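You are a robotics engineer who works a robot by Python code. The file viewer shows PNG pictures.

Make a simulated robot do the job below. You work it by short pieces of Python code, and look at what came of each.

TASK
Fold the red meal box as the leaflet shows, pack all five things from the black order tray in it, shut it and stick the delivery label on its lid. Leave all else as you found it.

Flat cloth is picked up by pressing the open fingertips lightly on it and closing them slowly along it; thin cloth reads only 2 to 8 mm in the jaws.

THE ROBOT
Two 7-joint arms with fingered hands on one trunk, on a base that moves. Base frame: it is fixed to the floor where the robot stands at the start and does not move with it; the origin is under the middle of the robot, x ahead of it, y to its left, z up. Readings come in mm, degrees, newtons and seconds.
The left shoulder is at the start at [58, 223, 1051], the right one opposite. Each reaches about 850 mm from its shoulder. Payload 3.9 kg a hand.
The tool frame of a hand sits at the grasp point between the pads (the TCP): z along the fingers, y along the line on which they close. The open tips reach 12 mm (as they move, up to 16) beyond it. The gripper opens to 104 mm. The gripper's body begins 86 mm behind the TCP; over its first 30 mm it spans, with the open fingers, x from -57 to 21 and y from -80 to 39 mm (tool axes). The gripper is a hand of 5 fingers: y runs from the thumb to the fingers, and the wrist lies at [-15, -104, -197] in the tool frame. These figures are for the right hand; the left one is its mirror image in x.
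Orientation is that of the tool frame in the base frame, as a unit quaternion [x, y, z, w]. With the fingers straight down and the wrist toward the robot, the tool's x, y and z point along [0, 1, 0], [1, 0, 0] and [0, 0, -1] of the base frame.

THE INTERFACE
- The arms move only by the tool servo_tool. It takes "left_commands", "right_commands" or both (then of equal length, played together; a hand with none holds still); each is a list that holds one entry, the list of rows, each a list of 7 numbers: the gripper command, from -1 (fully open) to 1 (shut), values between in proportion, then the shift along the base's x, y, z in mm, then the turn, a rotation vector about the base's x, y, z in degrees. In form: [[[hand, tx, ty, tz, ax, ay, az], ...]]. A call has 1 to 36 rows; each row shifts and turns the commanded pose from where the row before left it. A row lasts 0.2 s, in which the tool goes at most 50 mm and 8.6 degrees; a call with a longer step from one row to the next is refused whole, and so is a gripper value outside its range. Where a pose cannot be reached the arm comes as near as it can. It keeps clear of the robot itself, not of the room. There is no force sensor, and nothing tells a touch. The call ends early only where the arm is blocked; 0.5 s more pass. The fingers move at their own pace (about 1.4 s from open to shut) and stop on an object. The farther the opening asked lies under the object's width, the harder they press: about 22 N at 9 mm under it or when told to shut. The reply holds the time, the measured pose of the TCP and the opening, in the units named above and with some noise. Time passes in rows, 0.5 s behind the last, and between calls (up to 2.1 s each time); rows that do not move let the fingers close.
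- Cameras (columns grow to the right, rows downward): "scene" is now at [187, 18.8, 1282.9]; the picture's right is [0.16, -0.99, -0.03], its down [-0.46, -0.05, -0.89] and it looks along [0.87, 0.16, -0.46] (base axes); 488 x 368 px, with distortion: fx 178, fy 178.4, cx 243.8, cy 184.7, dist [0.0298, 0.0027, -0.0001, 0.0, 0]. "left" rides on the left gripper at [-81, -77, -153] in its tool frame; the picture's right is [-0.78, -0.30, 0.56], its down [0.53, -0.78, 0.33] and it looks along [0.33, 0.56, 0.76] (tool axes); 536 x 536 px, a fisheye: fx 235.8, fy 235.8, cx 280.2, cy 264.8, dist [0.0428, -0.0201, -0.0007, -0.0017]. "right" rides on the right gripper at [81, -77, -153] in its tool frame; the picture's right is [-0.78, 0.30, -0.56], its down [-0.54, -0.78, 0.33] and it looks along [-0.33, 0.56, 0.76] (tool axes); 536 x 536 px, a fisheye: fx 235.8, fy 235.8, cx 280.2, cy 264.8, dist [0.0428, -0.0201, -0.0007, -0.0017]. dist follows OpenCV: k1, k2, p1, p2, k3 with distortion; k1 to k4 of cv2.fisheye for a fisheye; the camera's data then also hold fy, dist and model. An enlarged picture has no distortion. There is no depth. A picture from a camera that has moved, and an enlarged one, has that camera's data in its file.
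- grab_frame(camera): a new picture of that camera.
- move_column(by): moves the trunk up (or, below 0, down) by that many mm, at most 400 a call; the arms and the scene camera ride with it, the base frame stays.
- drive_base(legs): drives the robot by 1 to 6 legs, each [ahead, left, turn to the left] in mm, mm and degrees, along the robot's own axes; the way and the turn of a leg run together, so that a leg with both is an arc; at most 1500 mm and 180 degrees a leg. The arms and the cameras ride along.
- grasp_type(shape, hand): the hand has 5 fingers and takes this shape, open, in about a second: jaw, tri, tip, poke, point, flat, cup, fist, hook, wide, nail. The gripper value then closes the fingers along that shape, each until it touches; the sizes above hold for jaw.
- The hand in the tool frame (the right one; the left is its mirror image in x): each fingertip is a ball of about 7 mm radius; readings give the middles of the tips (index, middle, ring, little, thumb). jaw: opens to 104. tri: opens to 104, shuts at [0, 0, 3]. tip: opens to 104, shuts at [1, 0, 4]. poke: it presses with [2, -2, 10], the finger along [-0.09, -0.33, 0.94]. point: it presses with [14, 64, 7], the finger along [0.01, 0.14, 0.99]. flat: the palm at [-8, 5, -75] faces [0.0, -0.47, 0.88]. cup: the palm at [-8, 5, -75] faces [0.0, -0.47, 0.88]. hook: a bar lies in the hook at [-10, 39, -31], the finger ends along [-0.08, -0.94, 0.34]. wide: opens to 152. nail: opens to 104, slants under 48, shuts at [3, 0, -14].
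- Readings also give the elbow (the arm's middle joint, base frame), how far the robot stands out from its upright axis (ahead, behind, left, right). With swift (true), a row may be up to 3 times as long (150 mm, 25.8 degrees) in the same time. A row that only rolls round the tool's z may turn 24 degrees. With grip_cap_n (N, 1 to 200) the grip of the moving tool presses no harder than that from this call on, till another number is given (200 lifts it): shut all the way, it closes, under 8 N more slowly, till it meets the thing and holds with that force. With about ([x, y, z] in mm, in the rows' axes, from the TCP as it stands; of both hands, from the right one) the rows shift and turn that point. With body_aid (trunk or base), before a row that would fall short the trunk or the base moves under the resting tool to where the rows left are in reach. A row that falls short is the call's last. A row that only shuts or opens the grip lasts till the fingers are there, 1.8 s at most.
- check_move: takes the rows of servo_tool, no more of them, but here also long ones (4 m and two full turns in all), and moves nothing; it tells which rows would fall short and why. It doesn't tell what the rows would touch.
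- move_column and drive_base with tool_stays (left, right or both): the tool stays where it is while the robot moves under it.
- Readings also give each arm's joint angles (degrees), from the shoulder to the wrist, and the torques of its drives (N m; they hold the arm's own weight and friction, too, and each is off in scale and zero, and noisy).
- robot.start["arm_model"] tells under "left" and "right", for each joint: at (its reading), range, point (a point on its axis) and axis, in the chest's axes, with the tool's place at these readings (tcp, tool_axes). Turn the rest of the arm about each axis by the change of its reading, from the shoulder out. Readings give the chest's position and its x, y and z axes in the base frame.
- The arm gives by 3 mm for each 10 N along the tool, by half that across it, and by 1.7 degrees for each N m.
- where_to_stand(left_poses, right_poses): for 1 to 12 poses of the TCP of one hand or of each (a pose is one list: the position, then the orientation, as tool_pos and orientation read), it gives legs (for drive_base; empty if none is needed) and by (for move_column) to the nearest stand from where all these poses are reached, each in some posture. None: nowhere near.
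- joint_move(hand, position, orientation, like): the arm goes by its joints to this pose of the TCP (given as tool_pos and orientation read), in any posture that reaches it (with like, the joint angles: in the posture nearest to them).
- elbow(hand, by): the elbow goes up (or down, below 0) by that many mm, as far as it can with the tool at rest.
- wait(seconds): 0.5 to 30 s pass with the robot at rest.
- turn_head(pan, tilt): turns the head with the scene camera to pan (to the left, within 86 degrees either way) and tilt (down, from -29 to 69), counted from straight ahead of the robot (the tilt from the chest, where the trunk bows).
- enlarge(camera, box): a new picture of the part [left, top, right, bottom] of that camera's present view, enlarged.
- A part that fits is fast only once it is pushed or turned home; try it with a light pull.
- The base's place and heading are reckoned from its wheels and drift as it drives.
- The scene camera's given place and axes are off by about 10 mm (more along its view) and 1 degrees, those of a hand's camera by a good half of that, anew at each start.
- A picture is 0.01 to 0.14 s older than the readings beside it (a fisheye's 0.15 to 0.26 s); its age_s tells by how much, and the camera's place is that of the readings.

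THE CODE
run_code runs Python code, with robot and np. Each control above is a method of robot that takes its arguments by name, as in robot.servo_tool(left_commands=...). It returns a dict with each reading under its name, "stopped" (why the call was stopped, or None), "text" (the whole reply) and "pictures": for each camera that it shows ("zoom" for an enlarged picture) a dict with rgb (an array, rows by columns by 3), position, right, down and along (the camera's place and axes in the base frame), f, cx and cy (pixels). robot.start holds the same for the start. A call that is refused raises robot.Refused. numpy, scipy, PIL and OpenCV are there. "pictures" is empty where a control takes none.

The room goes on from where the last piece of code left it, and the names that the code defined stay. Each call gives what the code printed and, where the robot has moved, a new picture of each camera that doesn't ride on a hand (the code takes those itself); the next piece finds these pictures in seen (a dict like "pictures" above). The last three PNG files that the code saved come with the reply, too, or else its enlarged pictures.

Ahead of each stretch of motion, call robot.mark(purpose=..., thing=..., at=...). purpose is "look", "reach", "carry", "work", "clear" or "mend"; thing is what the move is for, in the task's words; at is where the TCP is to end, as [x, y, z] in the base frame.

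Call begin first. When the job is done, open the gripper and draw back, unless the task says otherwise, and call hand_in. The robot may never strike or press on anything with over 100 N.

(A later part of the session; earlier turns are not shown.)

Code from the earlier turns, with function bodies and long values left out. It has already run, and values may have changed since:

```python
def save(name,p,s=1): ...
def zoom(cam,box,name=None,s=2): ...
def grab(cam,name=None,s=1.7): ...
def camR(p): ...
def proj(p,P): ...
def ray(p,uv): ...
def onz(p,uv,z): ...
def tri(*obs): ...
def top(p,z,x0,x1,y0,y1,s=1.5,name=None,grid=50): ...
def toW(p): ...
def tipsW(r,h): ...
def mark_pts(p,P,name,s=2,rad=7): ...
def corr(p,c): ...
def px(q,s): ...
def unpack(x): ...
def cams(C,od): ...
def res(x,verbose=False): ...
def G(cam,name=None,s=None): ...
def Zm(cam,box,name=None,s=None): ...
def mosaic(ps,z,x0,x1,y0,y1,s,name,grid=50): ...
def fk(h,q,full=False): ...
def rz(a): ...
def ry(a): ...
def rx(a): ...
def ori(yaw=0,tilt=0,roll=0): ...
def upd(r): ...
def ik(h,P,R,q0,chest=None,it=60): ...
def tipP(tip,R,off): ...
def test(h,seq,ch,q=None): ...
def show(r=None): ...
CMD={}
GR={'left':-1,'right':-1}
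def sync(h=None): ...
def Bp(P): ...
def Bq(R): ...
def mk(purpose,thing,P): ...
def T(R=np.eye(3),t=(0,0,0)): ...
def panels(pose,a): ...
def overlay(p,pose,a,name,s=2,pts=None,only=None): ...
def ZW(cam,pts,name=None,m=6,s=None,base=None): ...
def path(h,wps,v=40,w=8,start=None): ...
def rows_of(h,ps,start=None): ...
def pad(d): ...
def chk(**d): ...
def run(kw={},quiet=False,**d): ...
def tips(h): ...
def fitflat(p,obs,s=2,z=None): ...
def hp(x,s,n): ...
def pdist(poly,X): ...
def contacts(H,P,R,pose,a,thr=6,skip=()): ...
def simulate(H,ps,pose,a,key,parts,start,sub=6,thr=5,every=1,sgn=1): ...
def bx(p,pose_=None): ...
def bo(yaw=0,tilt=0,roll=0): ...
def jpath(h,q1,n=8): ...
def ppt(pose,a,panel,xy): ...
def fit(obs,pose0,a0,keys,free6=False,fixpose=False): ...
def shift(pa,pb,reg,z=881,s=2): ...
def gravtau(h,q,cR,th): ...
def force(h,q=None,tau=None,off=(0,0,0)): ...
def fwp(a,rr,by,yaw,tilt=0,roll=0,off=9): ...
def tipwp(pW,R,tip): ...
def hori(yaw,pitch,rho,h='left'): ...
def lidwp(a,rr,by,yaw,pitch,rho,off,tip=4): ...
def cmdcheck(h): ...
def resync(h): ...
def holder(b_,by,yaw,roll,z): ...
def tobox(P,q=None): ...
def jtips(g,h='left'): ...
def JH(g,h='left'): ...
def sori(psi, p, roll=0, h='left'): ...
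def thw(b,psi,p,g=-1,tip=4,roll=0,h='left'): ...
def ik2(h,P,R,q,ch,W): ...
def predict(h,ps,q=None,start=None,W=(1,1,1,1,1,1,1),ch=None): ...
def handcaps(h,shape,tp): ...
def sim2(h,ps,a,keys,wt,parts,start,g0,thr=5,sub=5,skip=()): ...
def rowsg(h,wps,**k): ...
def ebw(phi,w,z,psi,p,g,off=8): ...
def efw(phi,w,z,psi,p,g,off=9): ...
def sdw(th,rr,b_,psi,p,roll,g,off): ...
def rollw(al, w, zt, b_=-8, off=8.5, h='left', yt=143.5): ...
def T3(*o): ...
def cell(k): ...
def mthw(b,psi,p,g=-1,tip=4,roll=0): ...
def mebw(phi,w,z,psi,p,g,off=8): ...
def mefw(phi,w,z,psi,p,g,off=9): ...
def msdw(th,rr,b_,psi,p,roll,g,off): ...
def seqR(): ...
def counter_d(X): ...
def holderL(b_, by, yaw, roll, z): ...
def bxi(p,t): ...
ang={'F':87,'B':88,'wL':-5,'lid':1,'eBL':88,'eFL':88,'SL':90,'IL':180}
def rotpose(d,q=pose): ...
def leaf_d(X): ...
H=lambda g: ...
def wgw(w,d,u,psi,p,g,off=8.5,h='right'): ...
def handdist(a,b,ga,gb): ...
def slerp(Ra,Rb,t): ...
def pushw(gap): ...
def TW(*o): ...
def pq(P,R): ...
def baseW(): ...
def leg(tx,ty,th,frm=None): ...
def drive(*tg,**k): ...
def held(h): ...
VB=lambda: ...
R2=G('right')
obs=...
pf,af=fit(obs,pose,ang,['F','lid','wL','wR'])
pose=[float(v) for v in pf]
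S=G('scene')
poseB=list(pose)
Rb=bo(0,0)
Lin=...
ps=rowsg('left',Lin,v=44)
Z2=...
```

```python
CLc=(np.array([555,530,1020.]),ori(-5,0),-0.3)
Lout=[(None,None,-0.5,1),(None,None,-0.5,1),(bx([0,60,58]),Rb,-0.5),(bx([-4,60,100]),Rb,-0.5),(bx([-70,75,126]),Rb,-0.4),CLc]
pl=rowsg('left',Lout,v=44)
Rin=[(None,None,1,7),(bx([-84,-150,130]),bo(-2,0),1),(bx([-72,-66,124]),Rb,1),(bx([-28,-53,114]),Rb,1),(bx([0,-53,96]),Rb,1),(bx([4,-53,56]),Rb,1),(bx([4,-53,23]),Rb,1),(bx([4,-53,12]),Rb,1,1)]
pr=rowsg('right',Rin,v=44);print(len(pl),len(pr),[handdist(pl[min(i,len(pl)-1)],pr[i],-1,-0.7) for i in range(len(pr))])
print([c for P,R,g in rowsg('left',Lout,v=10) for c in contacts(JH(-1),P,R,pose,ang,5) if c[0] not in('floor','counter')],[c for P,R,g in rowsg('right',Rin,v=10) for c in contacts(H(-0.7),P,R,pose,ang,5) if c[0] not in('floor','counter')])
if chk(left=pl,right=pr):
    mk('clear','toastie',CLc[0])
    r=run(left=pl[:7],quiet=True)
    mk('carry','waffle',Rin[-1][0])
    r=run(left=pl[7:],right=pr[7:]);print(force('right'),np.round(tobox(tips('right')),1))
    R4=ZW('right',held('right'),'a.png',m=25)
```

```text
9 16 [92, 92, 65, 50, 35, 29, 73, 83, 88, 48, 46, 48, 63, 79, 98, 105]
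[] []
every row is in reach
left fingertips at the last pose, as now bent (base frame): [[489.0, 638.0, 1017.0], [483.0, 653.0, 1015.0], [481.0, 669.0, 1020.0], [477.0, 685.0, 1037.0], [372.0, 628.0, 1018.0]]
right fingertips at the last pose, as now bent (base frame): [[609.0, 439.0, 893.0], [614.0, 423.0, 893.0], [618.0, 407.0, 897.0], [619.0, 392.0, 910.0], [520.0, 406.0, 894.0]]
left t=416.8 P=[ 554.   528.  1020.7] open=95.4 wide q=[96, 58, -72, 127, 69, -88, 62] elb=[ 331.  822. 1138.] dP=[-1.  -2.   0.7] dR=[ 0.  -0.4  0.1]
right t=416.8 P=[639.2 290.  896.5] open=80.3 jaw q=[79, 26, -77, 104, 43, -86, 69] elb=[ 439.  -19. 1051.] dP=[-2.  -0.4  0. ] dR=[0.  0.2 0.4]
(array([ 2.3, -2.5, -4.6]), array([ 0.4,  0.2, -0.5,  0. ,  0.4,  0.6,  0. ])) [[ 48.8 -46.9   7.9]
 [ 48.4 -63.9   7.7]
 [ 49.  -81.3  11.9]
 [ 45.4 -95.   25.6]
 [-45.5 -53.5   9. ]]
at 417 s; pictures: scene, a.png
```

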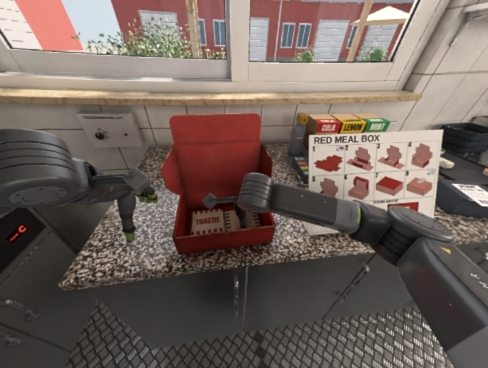

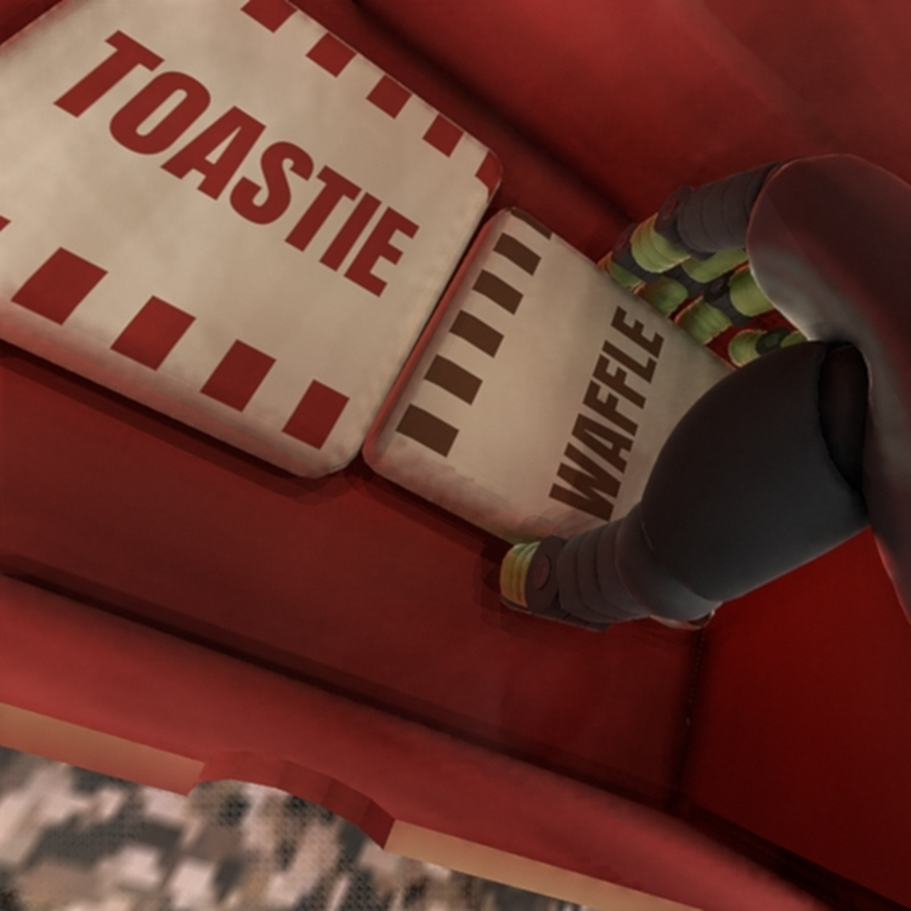

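```python
CRc=(np.array([538,145,1020.]),ori(3,0),-0.3);CLc=(np.array([535,530,1020.]),ori(-3,0),-0.3)
Rout=[(None,None,-0.86,1),(None,None,-0.86,1),(bx([2,-53,56]),Rb,-0.86),(bx([-4,-53,100]),Rb,-0.86),(bx([-74,-68,126]),Rb,-0.6),CRc]
pr=rowsg('right',Rout,v=44)
mk('clear','waffle',CRc[0])
r=run(right=pr,left=rowsg('left',[(None,None,None,5),CLc+(2,)]))
Z2=ZW('scene',VB(),'a.png')
mk('reach','herb and curry dip cups',[700,-800,1020])
for h in('left','right'): r=robot.grasp_type(shape='tri',hand=h);upd(r);GR[h]=-1
print(r['stands out'],r['left_fingertips'])
r=drive((95,-720,0))
ST3=G('scene');top(ST3,882,400,1200,-1200,-300,s=1.0,name='b.png',grid=100)
```

```text
left t=421.1 P=[ 535.5  528.2 1019.5] open=95.4 wide q=[96, 59, -72, 131, 69, -90, 66] elb=[ 328.  822. 1137.] dP=[ 0.5 -1.8 -0.5] dR=[ 0.  -0.3 -0.1]
right t=421.1 P=[ 538.1  142.3 1019.7] open=68.0 jaw q=[85, 54, -59, 130, 66, -98, 65] elb=[ 352. -146. 1105.] dP=[ 0.1 -2.7 -0.3] dR=[0.2 0.1 0.1]
[502.0, 397.0, 562.0, 551.0] [[-9.6, 57.3, 3.2], [8.9, 58.9, 4.2], [26.0, -7.2, -55.3], [35.9, -8.0, -61.1], [-0.1, -58.9, 0.8]]
legs [[-22.1, -1046.3, -0.3]] -> [  82.  -722.    -0.5] None
left t=428.8 P=[ 508.  -528.  1018.8] open=99.1 tri q=[96, 59, -72, 131, 69, -90, 66] elb=[ 308. -233. 1136.] dP=[-0.1  0.1 -0.3] dR=[0. 0. 0.]
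right t=428.8 P=[ 505.6 -914.1 1019.8] open=95.6 tri q=[85, 54, -59, 130, 66, -98, 65] elb=[  316. -1201.  1100.] dP=[-0.3  0.6  0.2] dR=[0. 0. 0.]
at 430 s; pictures: scene, a.png, b.png
```

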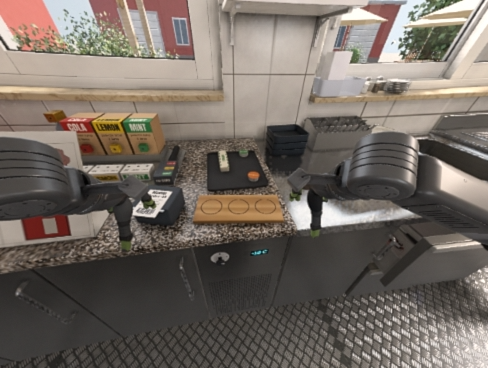

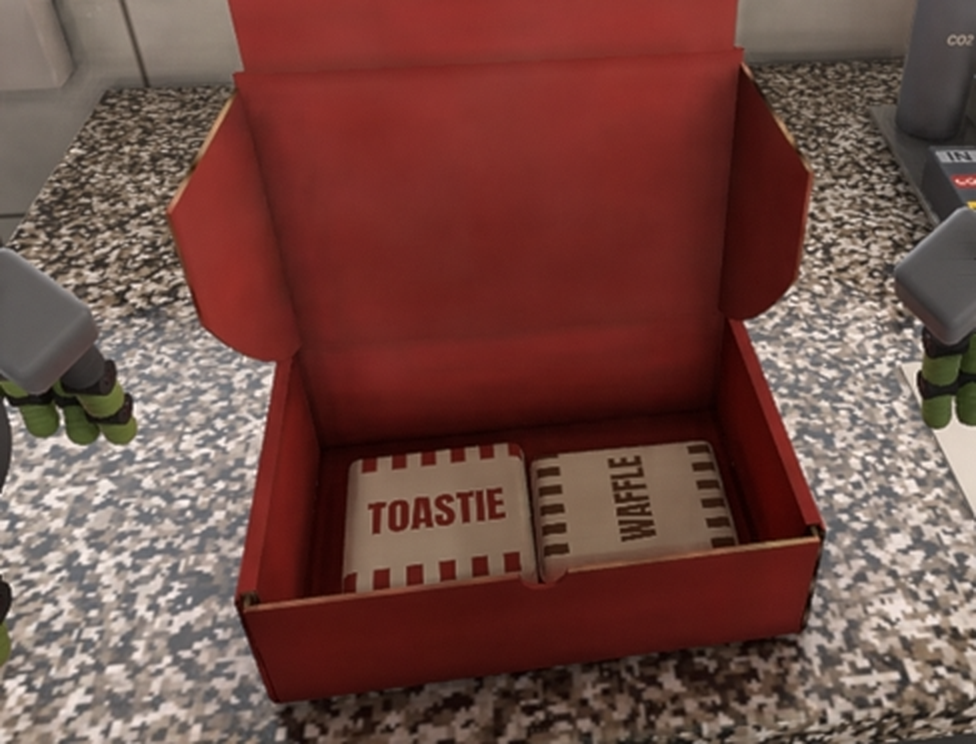

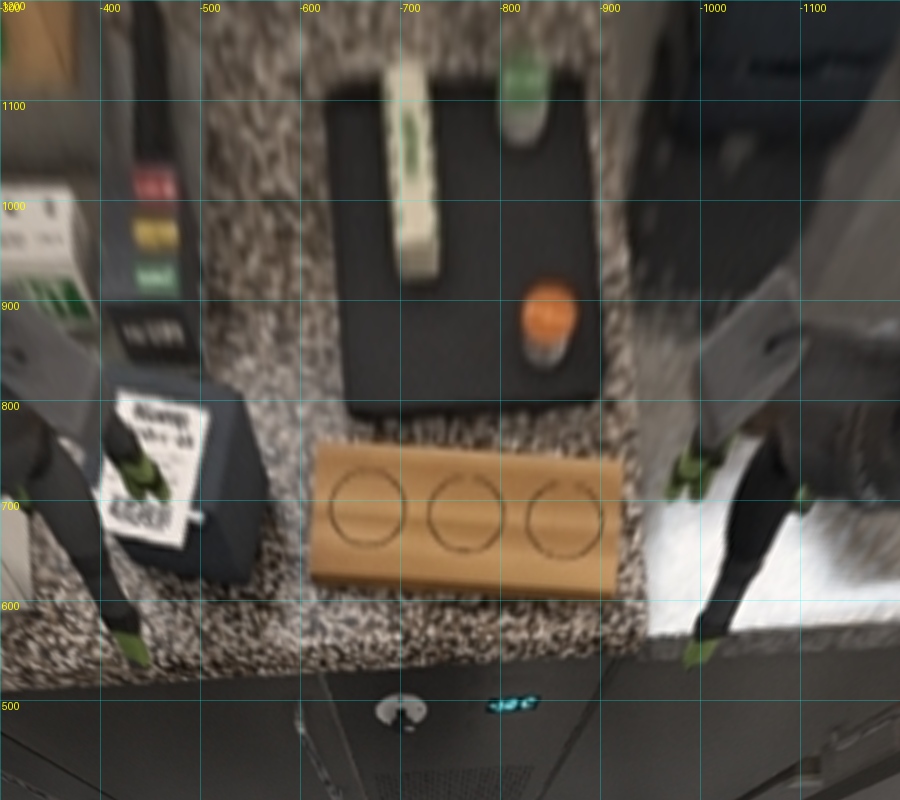

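```python
r=drive((293,-792,-18))
TV=[[800,-680,882],[800,-900,882],[1100,-680,920],[1100,-900,920]]
ST3=G('scene');ZT3=ZW('scene',TV,base=ST3);LT3=ZW('left',TV)
top(ZT3,905,790,1120,-910,-660,s=2.6,name='a.png',grid=20);top(LT3,905,790,1120,-910,-660,s=2.6,name='b.png',grid=20)
```

```text
legs [[211.6, -68.1, -17.5]] -> [ 284.  -823.   -17.3] None
left t=433.8 P=[ 750.  -761.6 1018.4] open=99.1 tri q=[96, 59, -72, 131, 69, -90, 66] elb=[ 643. -416. 1137.] dP=[ 0.  -1.4 -0.3] dR=[0. 0. 0.]
right t=433.8 P=[  636.6 -1129.8  1019.6] open=95.6 tri q=[85, 54, -59, 130, 66, -98, 65] elb=[  370. -1351.  1104.] dP=[ 0.8 -0.4 -0.1] dR=[0. 0. 0.]
at 435 s; pictures: scene, a.png, b.png
```

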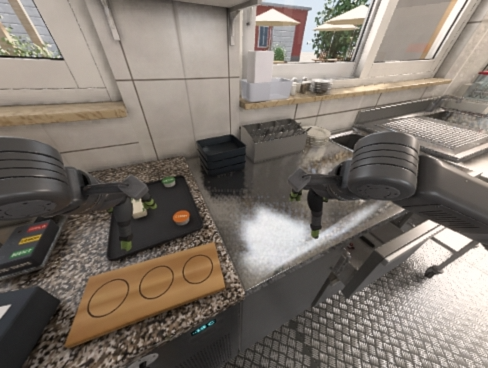

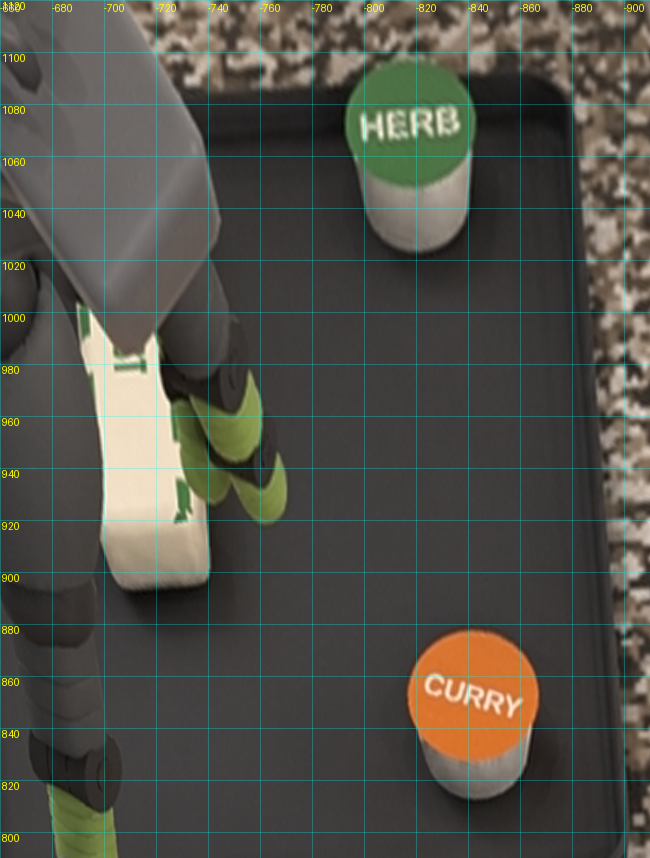

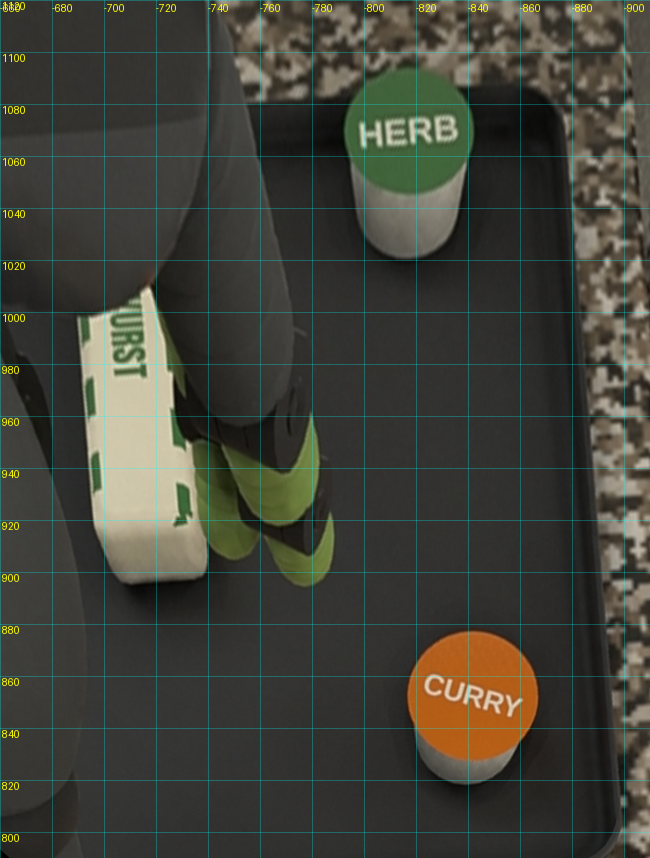

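```python
Rh=ori(-22,5);Ph=np.array([1070,-817,940.])
ps=rowsg('left',[(np.array([1010,-806,990.]),Rh,-0.4),(Ph,Rh,-0.22)],v=46)
for q,e,pts in predict('left',ps)[::2]: print(np.round(q),round(e,1),np.round(pts[3]),np.round(pts[5]))
if chk(left=ps+[(Ph-[0,0,39],Rh,-0.22)]):
    mk('reach','herb dip cup',[1070,-817,901.5])
    r=run(left=ps);print(r['left_fingertips'],np.round(tips('left'),1))
    L3=ZW('left',[[1020,-770,885],[1020,-870,885],[1120,-770,905],[1120,-870,905],[1020,-800,945],[1120,-830,945]],'a.png');top(L3,905,1000,1140,-890,-750,s=5,name='b.png',grid=20)
```

```text
[ 94.  57. -73. 123.  66. -86.  60.] 0.0 [ 648. -427. 1132.] [ 698. -716. 1209.]
[ 93.  51. -75. 105.  62. -78.  50.] 0.0 [ 668. -456. 1124.] [ 780. -728. 1197.]
[ 92.  42. -75.  84.  62. -69.  38.] 0.0 [ 689. -500. 1120.] [ 862. -740. 1184.]
[ 90.  32. -76.  60.  64. -60.  26.] 0.0 [ 705. -557. 1110.] [ 933. -752. 1152.]
every row is in reach
left fingertips at the last pose, as now bent (base frame): [[1274.0, -591.0, 904.0], [1278.0, -573.0, 903.0], [1211.0, -545.0, 955.0], [1212.0, -534.0, 961.0], [1161.0, -563.0, 895.0]]
left t=439.6 P=[1071.2 -818.2  939.4] open=63.9 tri q=[89, 25, -74, 46, 64, -56, 18] elb=[ 712. -595. 1100.] dP=[ 1.2 -1.2 -0.6] dR=[-0.2 -0.1  0.1]
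right t=439.6 P=[  635.3 -1129.6  1019.7] open=95.6 tri q=[85, 54, -59, 130, 66, -98, 65] elb=[  372. -1351.  1102.] dP=[-0.5 -0.2  0. ] dR=[-0.  -0.2 -0. ]
[[-7.8, 39.6, 3.7], [8.7, 37.3, 3.9], [24.6, -7.5, -55.9], [36.2, -7.6, -62.1], [-0.6, -38.7, 2.8]] [[1105.1 -840.3  939.3]
 [1109.2 -824.2  938.8]
 [1068.8 -790.6  994.3]
 [1072.6 -779.6 1000.5]
 [1035.4 -804.5  933.1]]
at 440 s; pictures: scene, a.png, b.png
```

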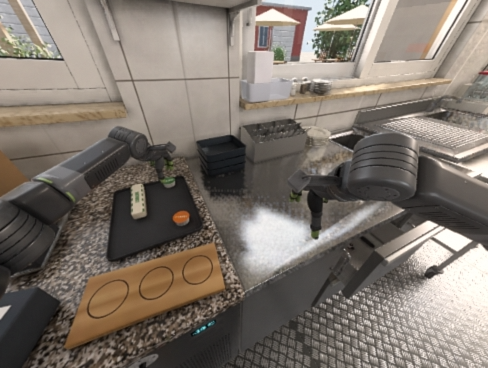

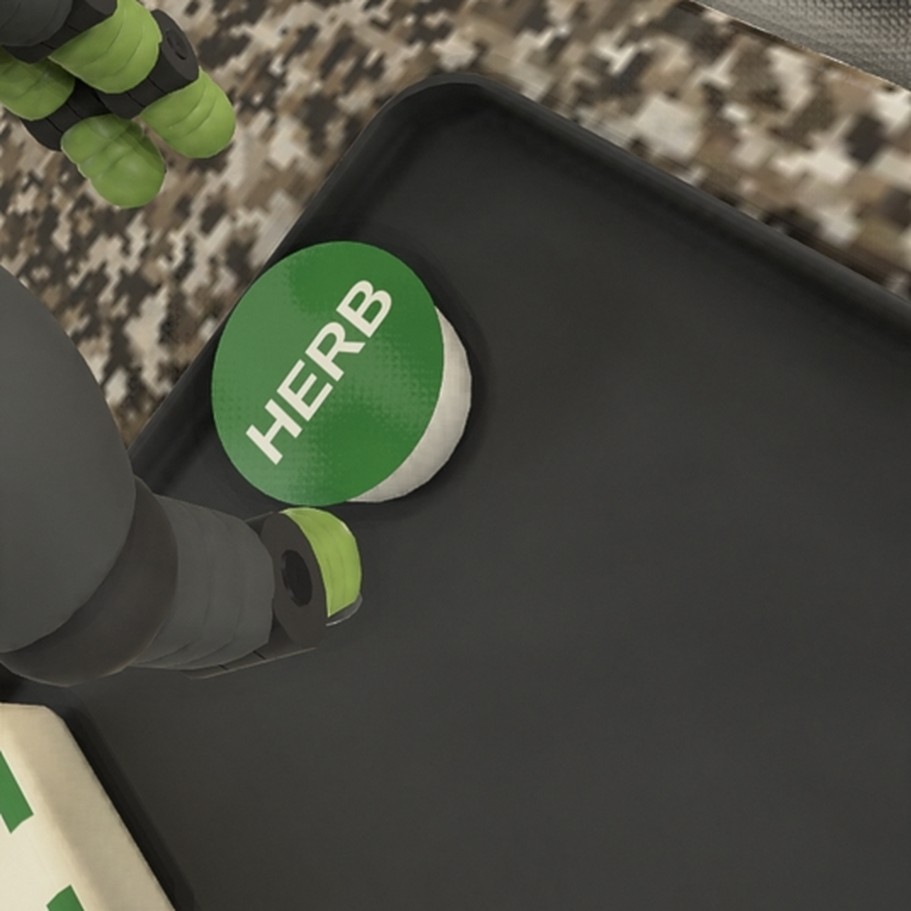

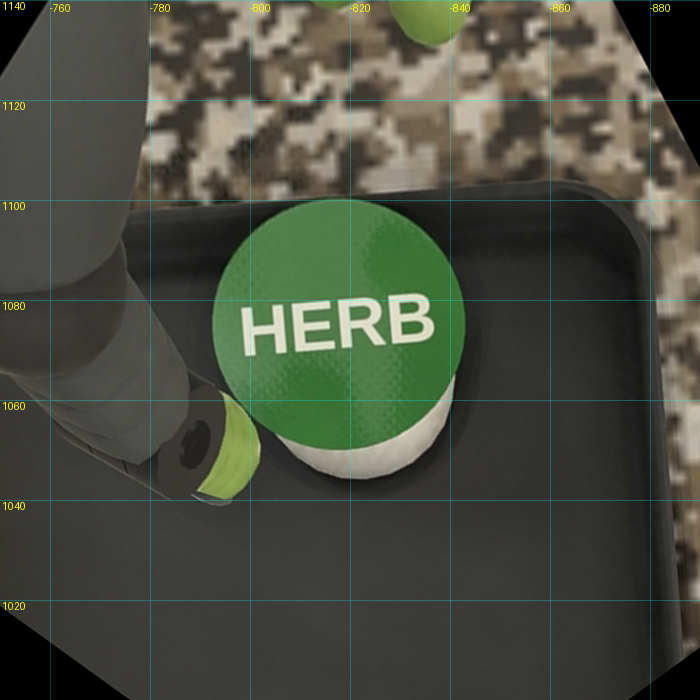

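```python
Pg=np.array([1073.4,-816.6,902.])
r=run(left=path('left',[(Pg+[0,0,14],Rh,-0.22,1),(Pg,Rh,-0.22,1),(Pg,Rh,1,1),(None,None,1,1)]),kw={'grip_cap_n':9});print(np.round(tips('left'),1),force('left'))
b=baseW()
def rel(x,y,z): b=baseW();return rz(b[2])@np.array([x,y,z])+[b[0],b[1],0]
CLt=(rel(440,300,1018),ori(-17,5),1)
mk('carry','herb dip cup',CLt[0])
r=run(left=path('left',[(Pg+[0,0,15],Rh,1,1),(Pg+[-15,3,50],Rh,1,1)]))
L4=ZW('left',held('left'),'a.png');Z4=ZW('scene',held('left'),'b.png',m=10)
```

```text
left t=446.1 P=[1075.  -816.9  902.9] open=42.4 tri q=[85, 24, -73, 44, 63, -52, 17] elb=[ 707. -595. 1083.] dP=[ 1.6 -0.3  0.9] dR=[-0.  -0.1  0.1]
right t=446.1 P=[  635.5 -1129.4  1019.6] open=95.6 tri q=[85, 54, -59, 130, 66, -98, 65] elb=[  372. -1351.  1102.] dP=[-0.4 -0.  -0.1] dR=[-0.  -0.2 -0. ]
[[1098.8 -836.   900.2]
 [1108.2 -819.8  901.8]
 [1073.3 -789.1  967.5]
 [1077.9 -778.3  972.4]
 [1051.7 -806.8  897.8]] (array([ 0.9, -0. , -1.7]), array([ 0.2, -0.2, -0.4, -0.2,  0.1, -0.1, -0.1]))
left t=447.1 P=[1057.9 -813.9  952.8] open=41.7 tri q=[90, 29, -75, 54, 64, -58, 22] elb=[ 709. -574. 1106.] dP=[-0.5 -0.3  0.8] dR=[-0.  -0.1  0.2]
right t=447.1 P=[  635.3 -1129.1  1019.9] open=95.6 tri q=[86, 54, -59, 130, 66, -98, 65] elb=[  374. -1349.  1105.] dP=[-0.5  0.3  0.2] dR=[-0.  -0.2 -0. ]
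at 449 s; pictures: scene, a.png, b.png
```

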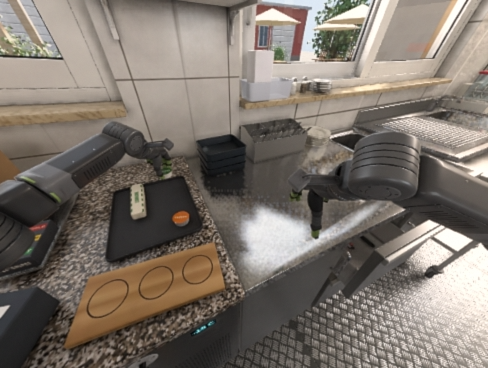

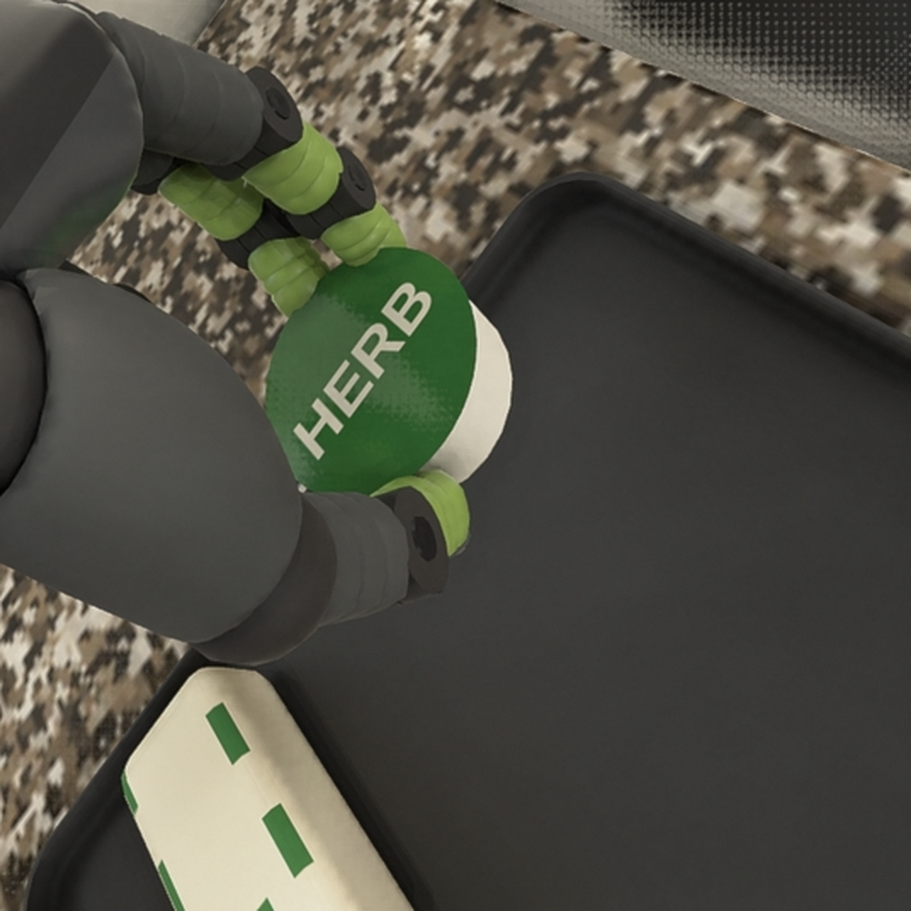

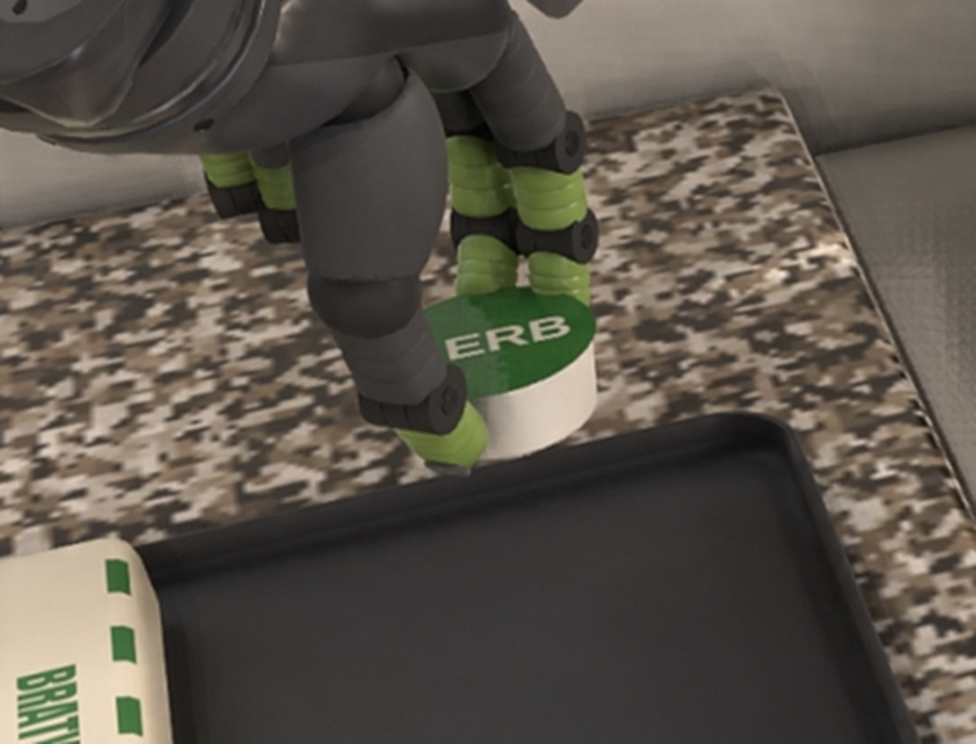

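```python
Rc_=ori(8,0);Pc_=np.array([853,-842,938.])
pl=rowsg('left',[(np.array([980,-770,1000.]),ori(-20,5),1),CLt],v=44)
pr=rowsg('right',[(None,None,-1,2),(np.array([810,-900,985.]),slerp(CMD['right'][1],Rc_,.8),-0.4),(Pc_,Rc_,-0.24)],v=44)
PL=predict('left',pl);print(len(pl),len(pr),np.round(PL[-1][2][3]),[handdist(pl[min(i,len(pl)-1)],pr[min(i,len(pr)-1)],0,0) for i in range(max(len(pl),len(pr)))])
if chk(left=pl,right=pr+[(Pc_-[0,0,40],Rc_,-0.24)]):
    mk('reach','curry dip cup',[853,-842,898])
    r=run(left=pl,right=pr);print(np.round(tips('right'),1))
    R3=ZW('right',[[810,-800,885],[810,-890,885],[900,-800,905],[900,-890,905],[810,-840,945],[895,-840,945]]);top(R3,905,790,920,-910,-780,s=5,name='b.png',grid=20)
    L4=ZW('left',held('left'),'a.png')
```

```text
8 11 [ 566. -348. 1129.] [327, 310, 262, 210, 161, 118, 87, 77, 55, 45, 52]
every row is in reach
left fingertips at the last pose, as now bent (base frame): [[945.0, -494.0, 1017.0], [946.0, -477.0, 1018.0], [909.0, -458.0, 1084.0], [908.0, -446.0, 1087.0], [891.0, -483.0, 1013.0]]
right fingertips at the last pose, as now bent (base frame): [[1064.0, -614.0, 895.0], [1070.0, -630.0, 894.0], [1014.0, -668.0, 953.0], [1017.0, -679.0, 960.0], [957.0, -663.0, 897.0]]
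left t=453.9 P=[ 794.7 -667.4 1018.4] open=41.4 tri q=[92, 76, -69, 129, 67, -79, 53] elb=[ 565. -348. 1127.] dP=[ 1.4 -0.1  0.4] dR=[-0.1 -0.1 -0.1]
right t=453.9 P=[ 853.3 -841.7  937.4] open=65.1 tri q=[87, -2, -77, 74, 51, -76, 50] elb=[  569. -1113.  1086.] dP=[ 0.3  0.3 -0.6] dR=[-0.2  0.   0.2]
[[ 891.3 -827.1  932.9]
 [ 892.6 -845.1  934. ]
 [ 849.8 -867.2  992.7]
 [ 850.3 -879.9  999.2]
 [ 813.4 -847.9  934.4]]
at 454 s; pictures: scene, b.png, a.png
```

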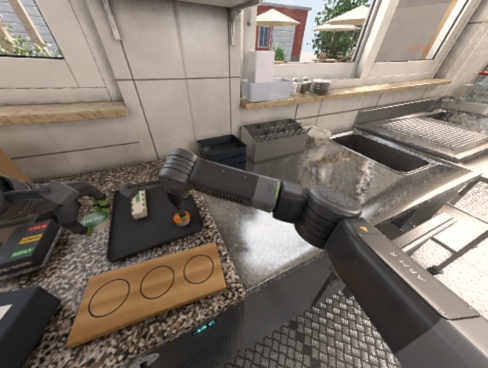

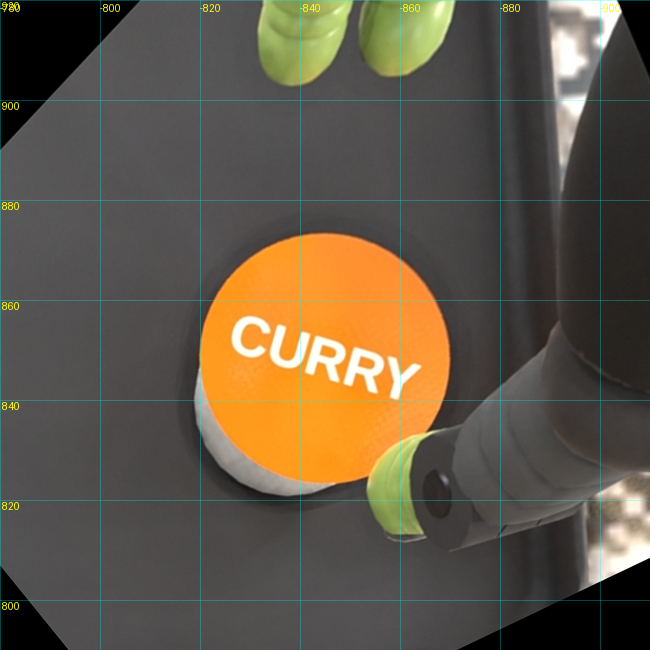

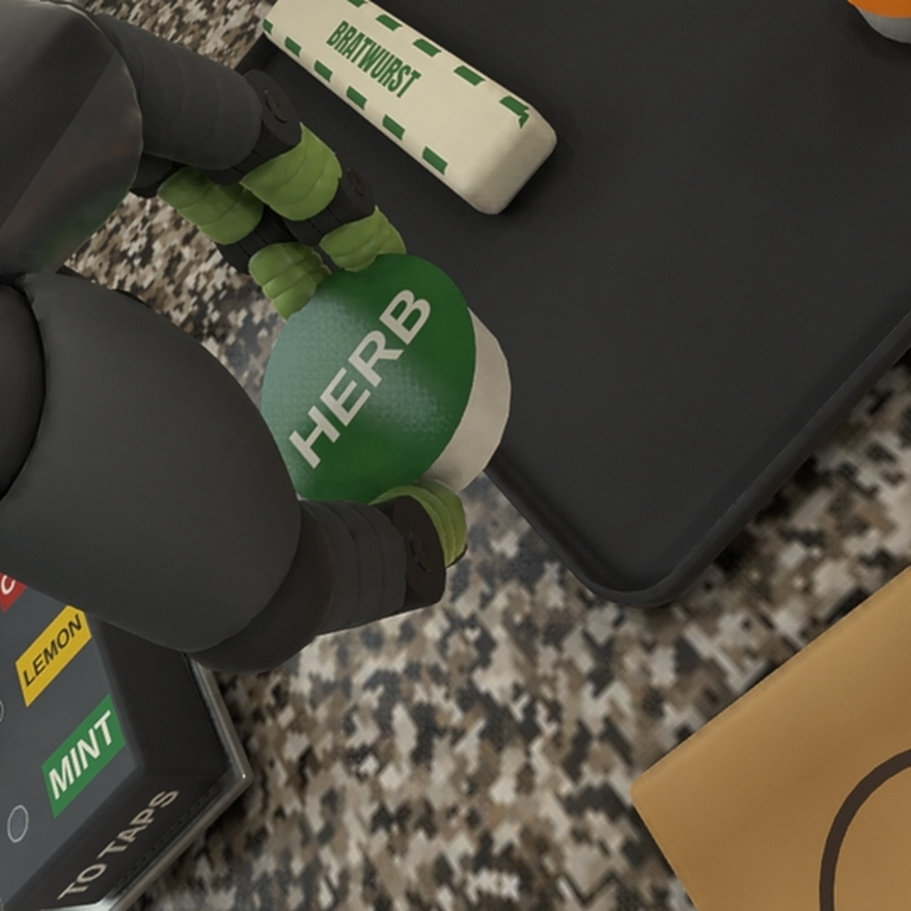

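```python
Pg=np.array([848.6,-845,899.])
r=run(right=path('right',[(Pg+[0,0,14],Rc_,-0.24,1),(Pg,Rc_,-0.24,1),(Pg,Rc_,1,1),(None,None,1,1)]),kw={'grip_cap_n':9});print(np.round(tips('right'),1),force('right'))
CRt=(rel(440,-170,1018),ori(-12,0),1)
mk('carry','curry dip cup',CRt[0])
r=run(right=rowsg('right',[(Pg+[0,0,15],Rc_,1,1),(Pg+[-10,-15,55],Rc_,1,1),(np.array([790,-930,1000.]),ori(2,0),1),CRt],v=44))
R4=ZW('right',held('right'),'a.png');print(r['stands out'])
```

```text
left t=457.1 P=[ 794.6 -666.1 1017.8] open=41.4 tri q=[92, 76, -69, 129, 67, -78, 53] elb=[ 567. -349. 1128.] dP=[ 1.3  1.3 -0.2] dR=[-0.1  0.  -0.1]
right t=457.1 P=[ 848.6 -845.3  898.7] open=38.4 tri q=[86, 0, -83, 75, 51, -70, 53] elb=[  563. -1122.  1076.] dP=[ 0.  -0.3 -0.3] dR=[-0.2  0.   0. ]
[[ 873.8 -834.   895.1]
 [ 873.8 -850.6  894.6]
 [ 845.  -869.7  962.4]
 [ 846.1 -882.   968.6]
 [ 820.1 -850.   895.5]] (array([ 2.2, -1.6, -1.7]), array([ 0.5, -0.2, -0.5, -0.4,  0.7,  0. , -0.1]))
left t=460.0 P=[ 794.6 -666.1 1017.9] open=41.4 tri q=[92, 77, -69, 129, 68, -79, 53] elb=[ 567. -347. 1128.] dP=[ 1.3  1.3 -0.1] dR=[-0.1  0.  -0.1]
right t=460.0 P=[  653.3 -1114.9  1018. ] open=38.0 tri q=[93, 52, -68, 128, 67, -93, 66] elb=[  383. -1347.  1126.] dP=[-0.2  1.1  0. ] dR=[-0.  -0.2 -0. ]
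[502.0, 397.0, 609.0, 542.0]
at 460 s; pictures: scene, a.png
```

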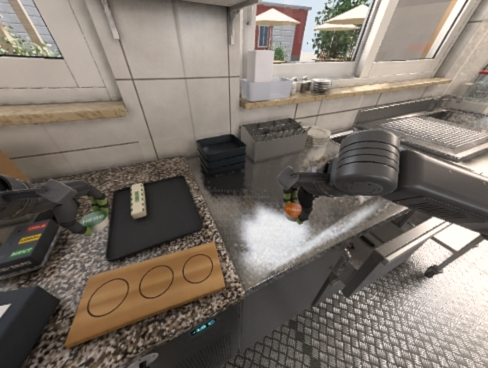

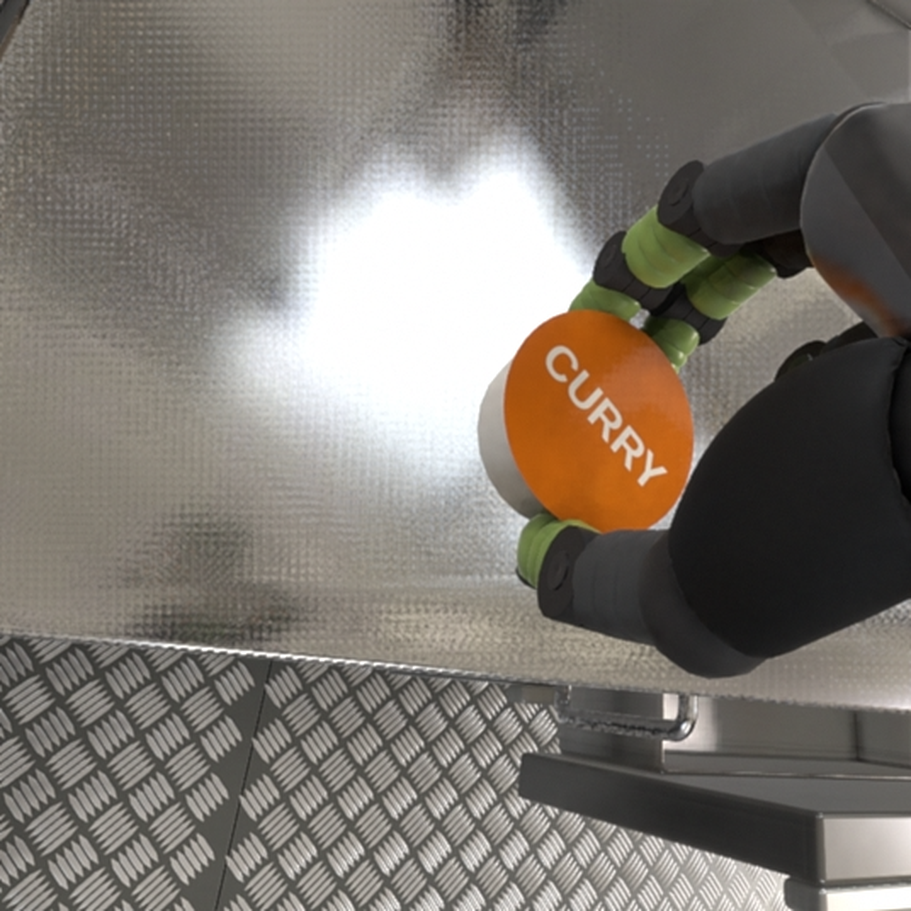

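```python
mk('carry','herb and curry dip cups',[530,500,1018])
r=drive((112,-780,2.5),(85,315,3))
pose=list(poseB)
Z2=ZW('scene',VB(),m=14);overlay(Z2,pose,ang,'a.png')
```

```text
legs [[-177.0, -10.2, 19.8], [20.8, 1095.1, 0.5]] -> [ 88.4 294.2   2.7] None
left t=467.2 P=[ 511.6  615.8 1018.2] open=41.8 tri q=[92, 77, -69, 129, 68, -79, 53] elb=[ 183.  840. 1127.] dP=[0.2 0.5 0.3] dR=[0. 0. 0.]
right t=467.2 P=[ 531.7  145.6 1018.1] open=37.6 tri q=[93, 52, -68, 128, 67, -93, 66] elb=[ 361. -161. 1127.] dP=[ 0.1 -2.2  1.1] dR=[0. 0. 0.]
at 467 s; pictures: scene, a.png
```

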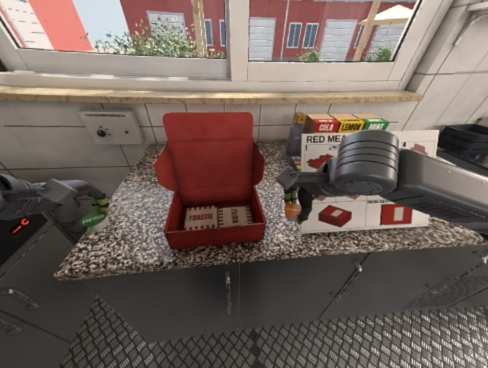

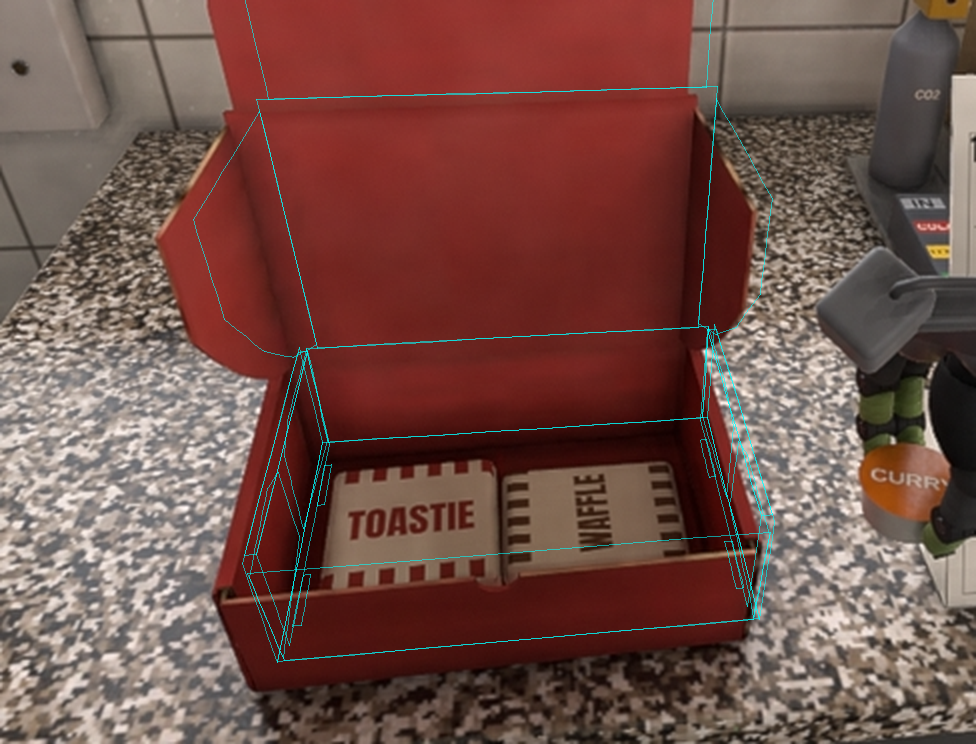

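```python
obs=[(Z2,2,(222,602),'F',(81,-130)),(Z2,2,(755,550),'F',(81,130)),(Z2,2,(252,690),'floor',(-86.5,133.5)),(Z2,2,(745,637),'floor',(-86.5,-133.5)),(Z2,2,(224,111),'lid',(169,123)),(Z2,2,(697,96),'lid',(169,-123)),(Z2,2,(158,239),'wL',(137,70)),(Z2,2,(755,209),'wR',(137,-70))]
pf,af=fit(obs,pose,ang,['F','lid','wL','wR']);pose=[float(v) for v in pf];poseB=list(pose)
print('toastie',[np.round(tobox(onz(Z2,px(q,2),907))) for q in[(411,520),(334,470),(497,461)]],'waffle',[np.round(tobox(onz(Z2,px(q,2),902))) for q in[(594,511),(503,472),(671,462)]])
RbL=bo(0,5);Rb=bo(0,0)
Lin=[(bx([-76,160,130]),RbL,1),(bx([-60,72,124]),RbL,1),(bx([-27,57,104]),RbL,1),(bx([-23,57,62]),RbL,1),(bx([-23,57,42]),RbL,1,1)]
ps=rowsg('left',Lin,v=44)
print([c for P,R,g in rowsg('left',Lin,v=10) for c in contacts(JH(0.2),P,R,pose,ang,6) if c[0] not in('floor','counter')])
if chk(left=ps):
    mk('carry','herb dip cup',Lin[-1][0])
    r=run(left=ps);print(force('left'),np.round(tobox(tips('left')),1))
    L4=ZW('left',held('left'),'a.png',m=10)
```

```text
pose [618.3 353.5   5.8] {'F': 85.9, 'B': 88.0, 'wL': 68.7, 'lid': 3.7, 'eBL': 88.0, 'eFL': 88.0, 'SL': 90.0, 'IL': 180.0, 'eBR': 89.0, 'eFR': 89.0, 'SR': 90.0, 'IR': 180.0, 'wR': 73.4} res [1.3 0.4 0.2 0.7 1.  0.2 0.6 0.1]
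toastie [array([ 3., 53., 23.]), array([ 51., 103.,  23.]), array([47.,  1., 23.])] waffle [array([  2., -57.,  18.]), array([42., -2., 18.]), array([  39., -110.,   18.])]
[]
every row is in reach
left fingertips at the last pose, as now bent (base frame): [[521.0, 525.0, 925.0], [515.0, 541.0, 926.0], [473.0, 544.0, 992.0], [467.0, 555.0, 996.0], [466.0, 515.0, 921.0]]
left t=469.4 P=[588.9 409.  926.4] open=41.7 tri q=[86, 34, -82, 115, 43, -90, 81] elb=[ 380.  701. 1085.] dP=[-0.7  1.1 -0.1] dR=[ 0.1 -0.2 -0.1]
right t=469.4 P=[ 531.9  145.6 1018.1] open=37.8 tri q=[93, 52, -68, 128, 67, -93, 66] elb=[ 359. -165. 1126.] dP=[ 0.3 -2.2  1.1] dR=[0. 0. 0.]
(array([ 0.1,  0.7, -0.3]), array([ 0.7,  0. , -1. ,  0.2, -0.2,  0.4,  0. ])) [[  5.3  49.8  41. ]
 [  6.2  67.9  41.1]
 [-33.8  82.9 107.1]
 [-35.4  95.  111.5]
 [-48.4  58.8  37.4]]
at 469 s; pictures: scene, a.png
```

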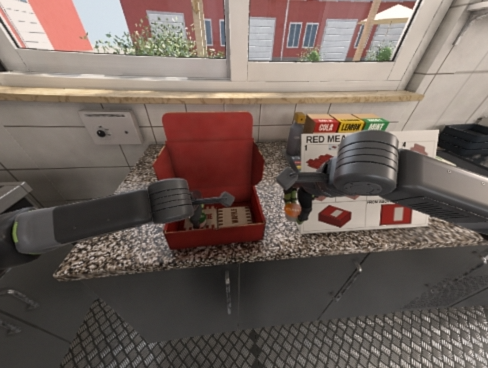

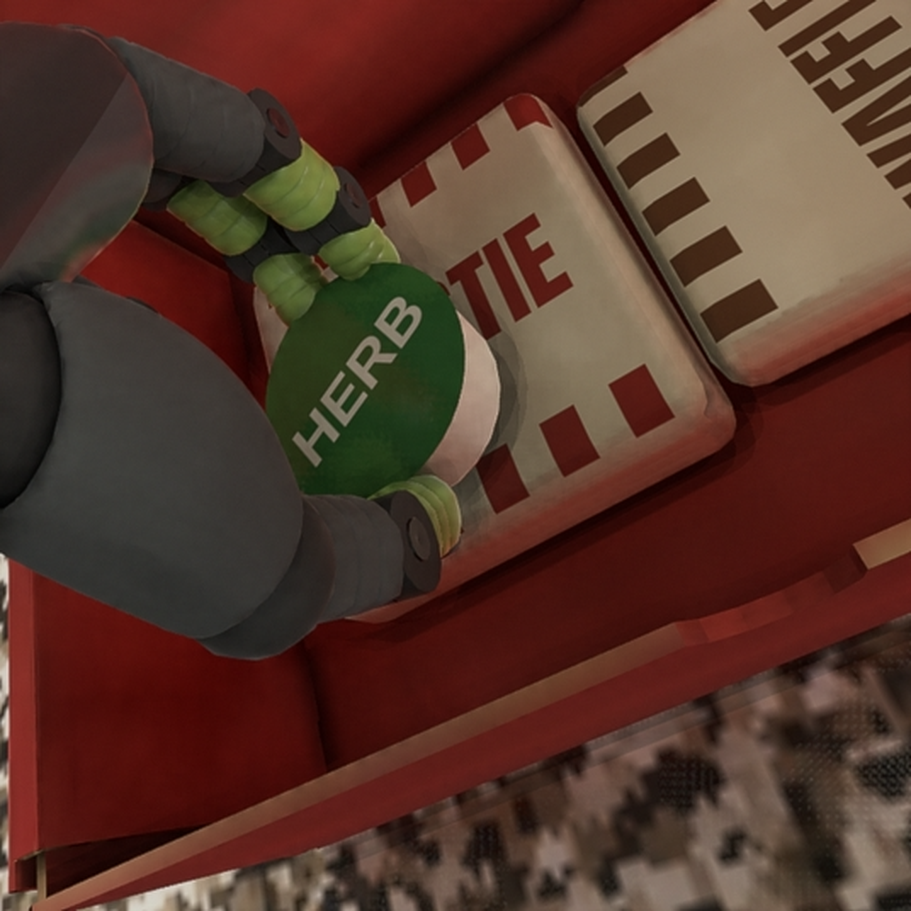

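```python
CLc=(rel(420,200,1020),ori(baseW()[2]-55,0),-0.5)
Lout=[(bx([-23,57,41]),RbL,-0.17,1),(None,None,-0.17,1),(bx([-24,57,72]),RbL,-0.17),(bx([-30,58,106]),RbL,-0.17),(bx([-72,80,126]),bo(-10,3),-0.2),CLc]
pl=rowsg('left',Lout,v=44)
Rin=[(None,None,1,7),(bx([-78,-150,130]),Rb,1),(bx([-58,-70,122]),Rb,1),(bx([-24,-58,102]),Rb,1),(bx([-18,-58,56]),Rb,1),(bx([-18,-58,32.5]),Rb,1,1)]
pr=rowsg('right',Rin,v=44);print(len(pl),len(pr),[handdist(pl[min(i,len(pl)-1)],pr[min(i,len(pr)-1)],-0.3,0.2) for i in range(max(len(pl),len(pr)))])
print([c for P,R,g in rowsg('left',Lout,v=10) for c in contacts(JH(g),P,R,pose,ang,5) if c[0] not in('floor','counter')],[c for P,R,g in rowsg('right',Rin,v=10) for c in contacts(H(0.2),P,R,pose,ang,5) if c[0] not in('floor','counter')])
if chk(left=pl,right=pr):
    mk('clear','herb dip cup',CLc[0])
    r=run(left=pl[:7],quiet=True)
    mk('carry','curry dip cup',Rin[-1][0])
    r=run(left=pl[7:],right=pr[7:]);print(force('right'),np.round(tobox(tips('right')),1))
    R4=ZW('right',held('right'),'a.png',m=25)
```

```text
13 15 [84, 84, 68, 55, 60, 71, 96, 99, 107, 97, 89, 83, 84, 79, 71]
[] []
every row is in reach
left fingertips at the last pose, as now bent (base frame): [[396.0, 582.0, 1017.0], [406.0, 595.0, 1018.0], [391.0, 629.0, 1087.0], [398.0, 639.0, 1091.0], [359.0, 624.0, 1017.0]]
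right fingertips at the last pose, as now bent (base frame): [[553.0, 431.0, 913.0], [557.0, 414.0, 913.0], [535.0, 390.0, 983.0], [536.0, 378.0, 988.0], [503.0, 406.0, 914.0]]
left t=474.3 P=[ 500.1  513.1 1019.9] open=79.5 tri q=[88, 65, -63, 118, 98, -72, -1] elb=[ 252.  814. 1115.] dP=[ 1.7 -0.5 -0.1] dR=[-0.1 -0.2  0. ]
right t=474.3 P=[607.3 292.8 918.2] open=36.6 tri q=[86, 24, -81, 104, 48, -87, 75] elb=[ 440.  -26. 1082.] dP=[ 1.1 -1.2  1.2] dR=[ 0.2 -0.   0.2]
(array([ 2.6, -2. , -1.9]), array([ 0.6, -0. , -0.7, -0.2,  0.5,  0.4, -0.1])) [[  7.5 -50.6  29.9]
 [  6.5 -68.4  29.5]
 [-21.  -84.4  99.5]
 [-22.7 -96.7 104. ]
 [-46.  -59.1  30.9]]
at 474 s; pictures: scene, a.png
```

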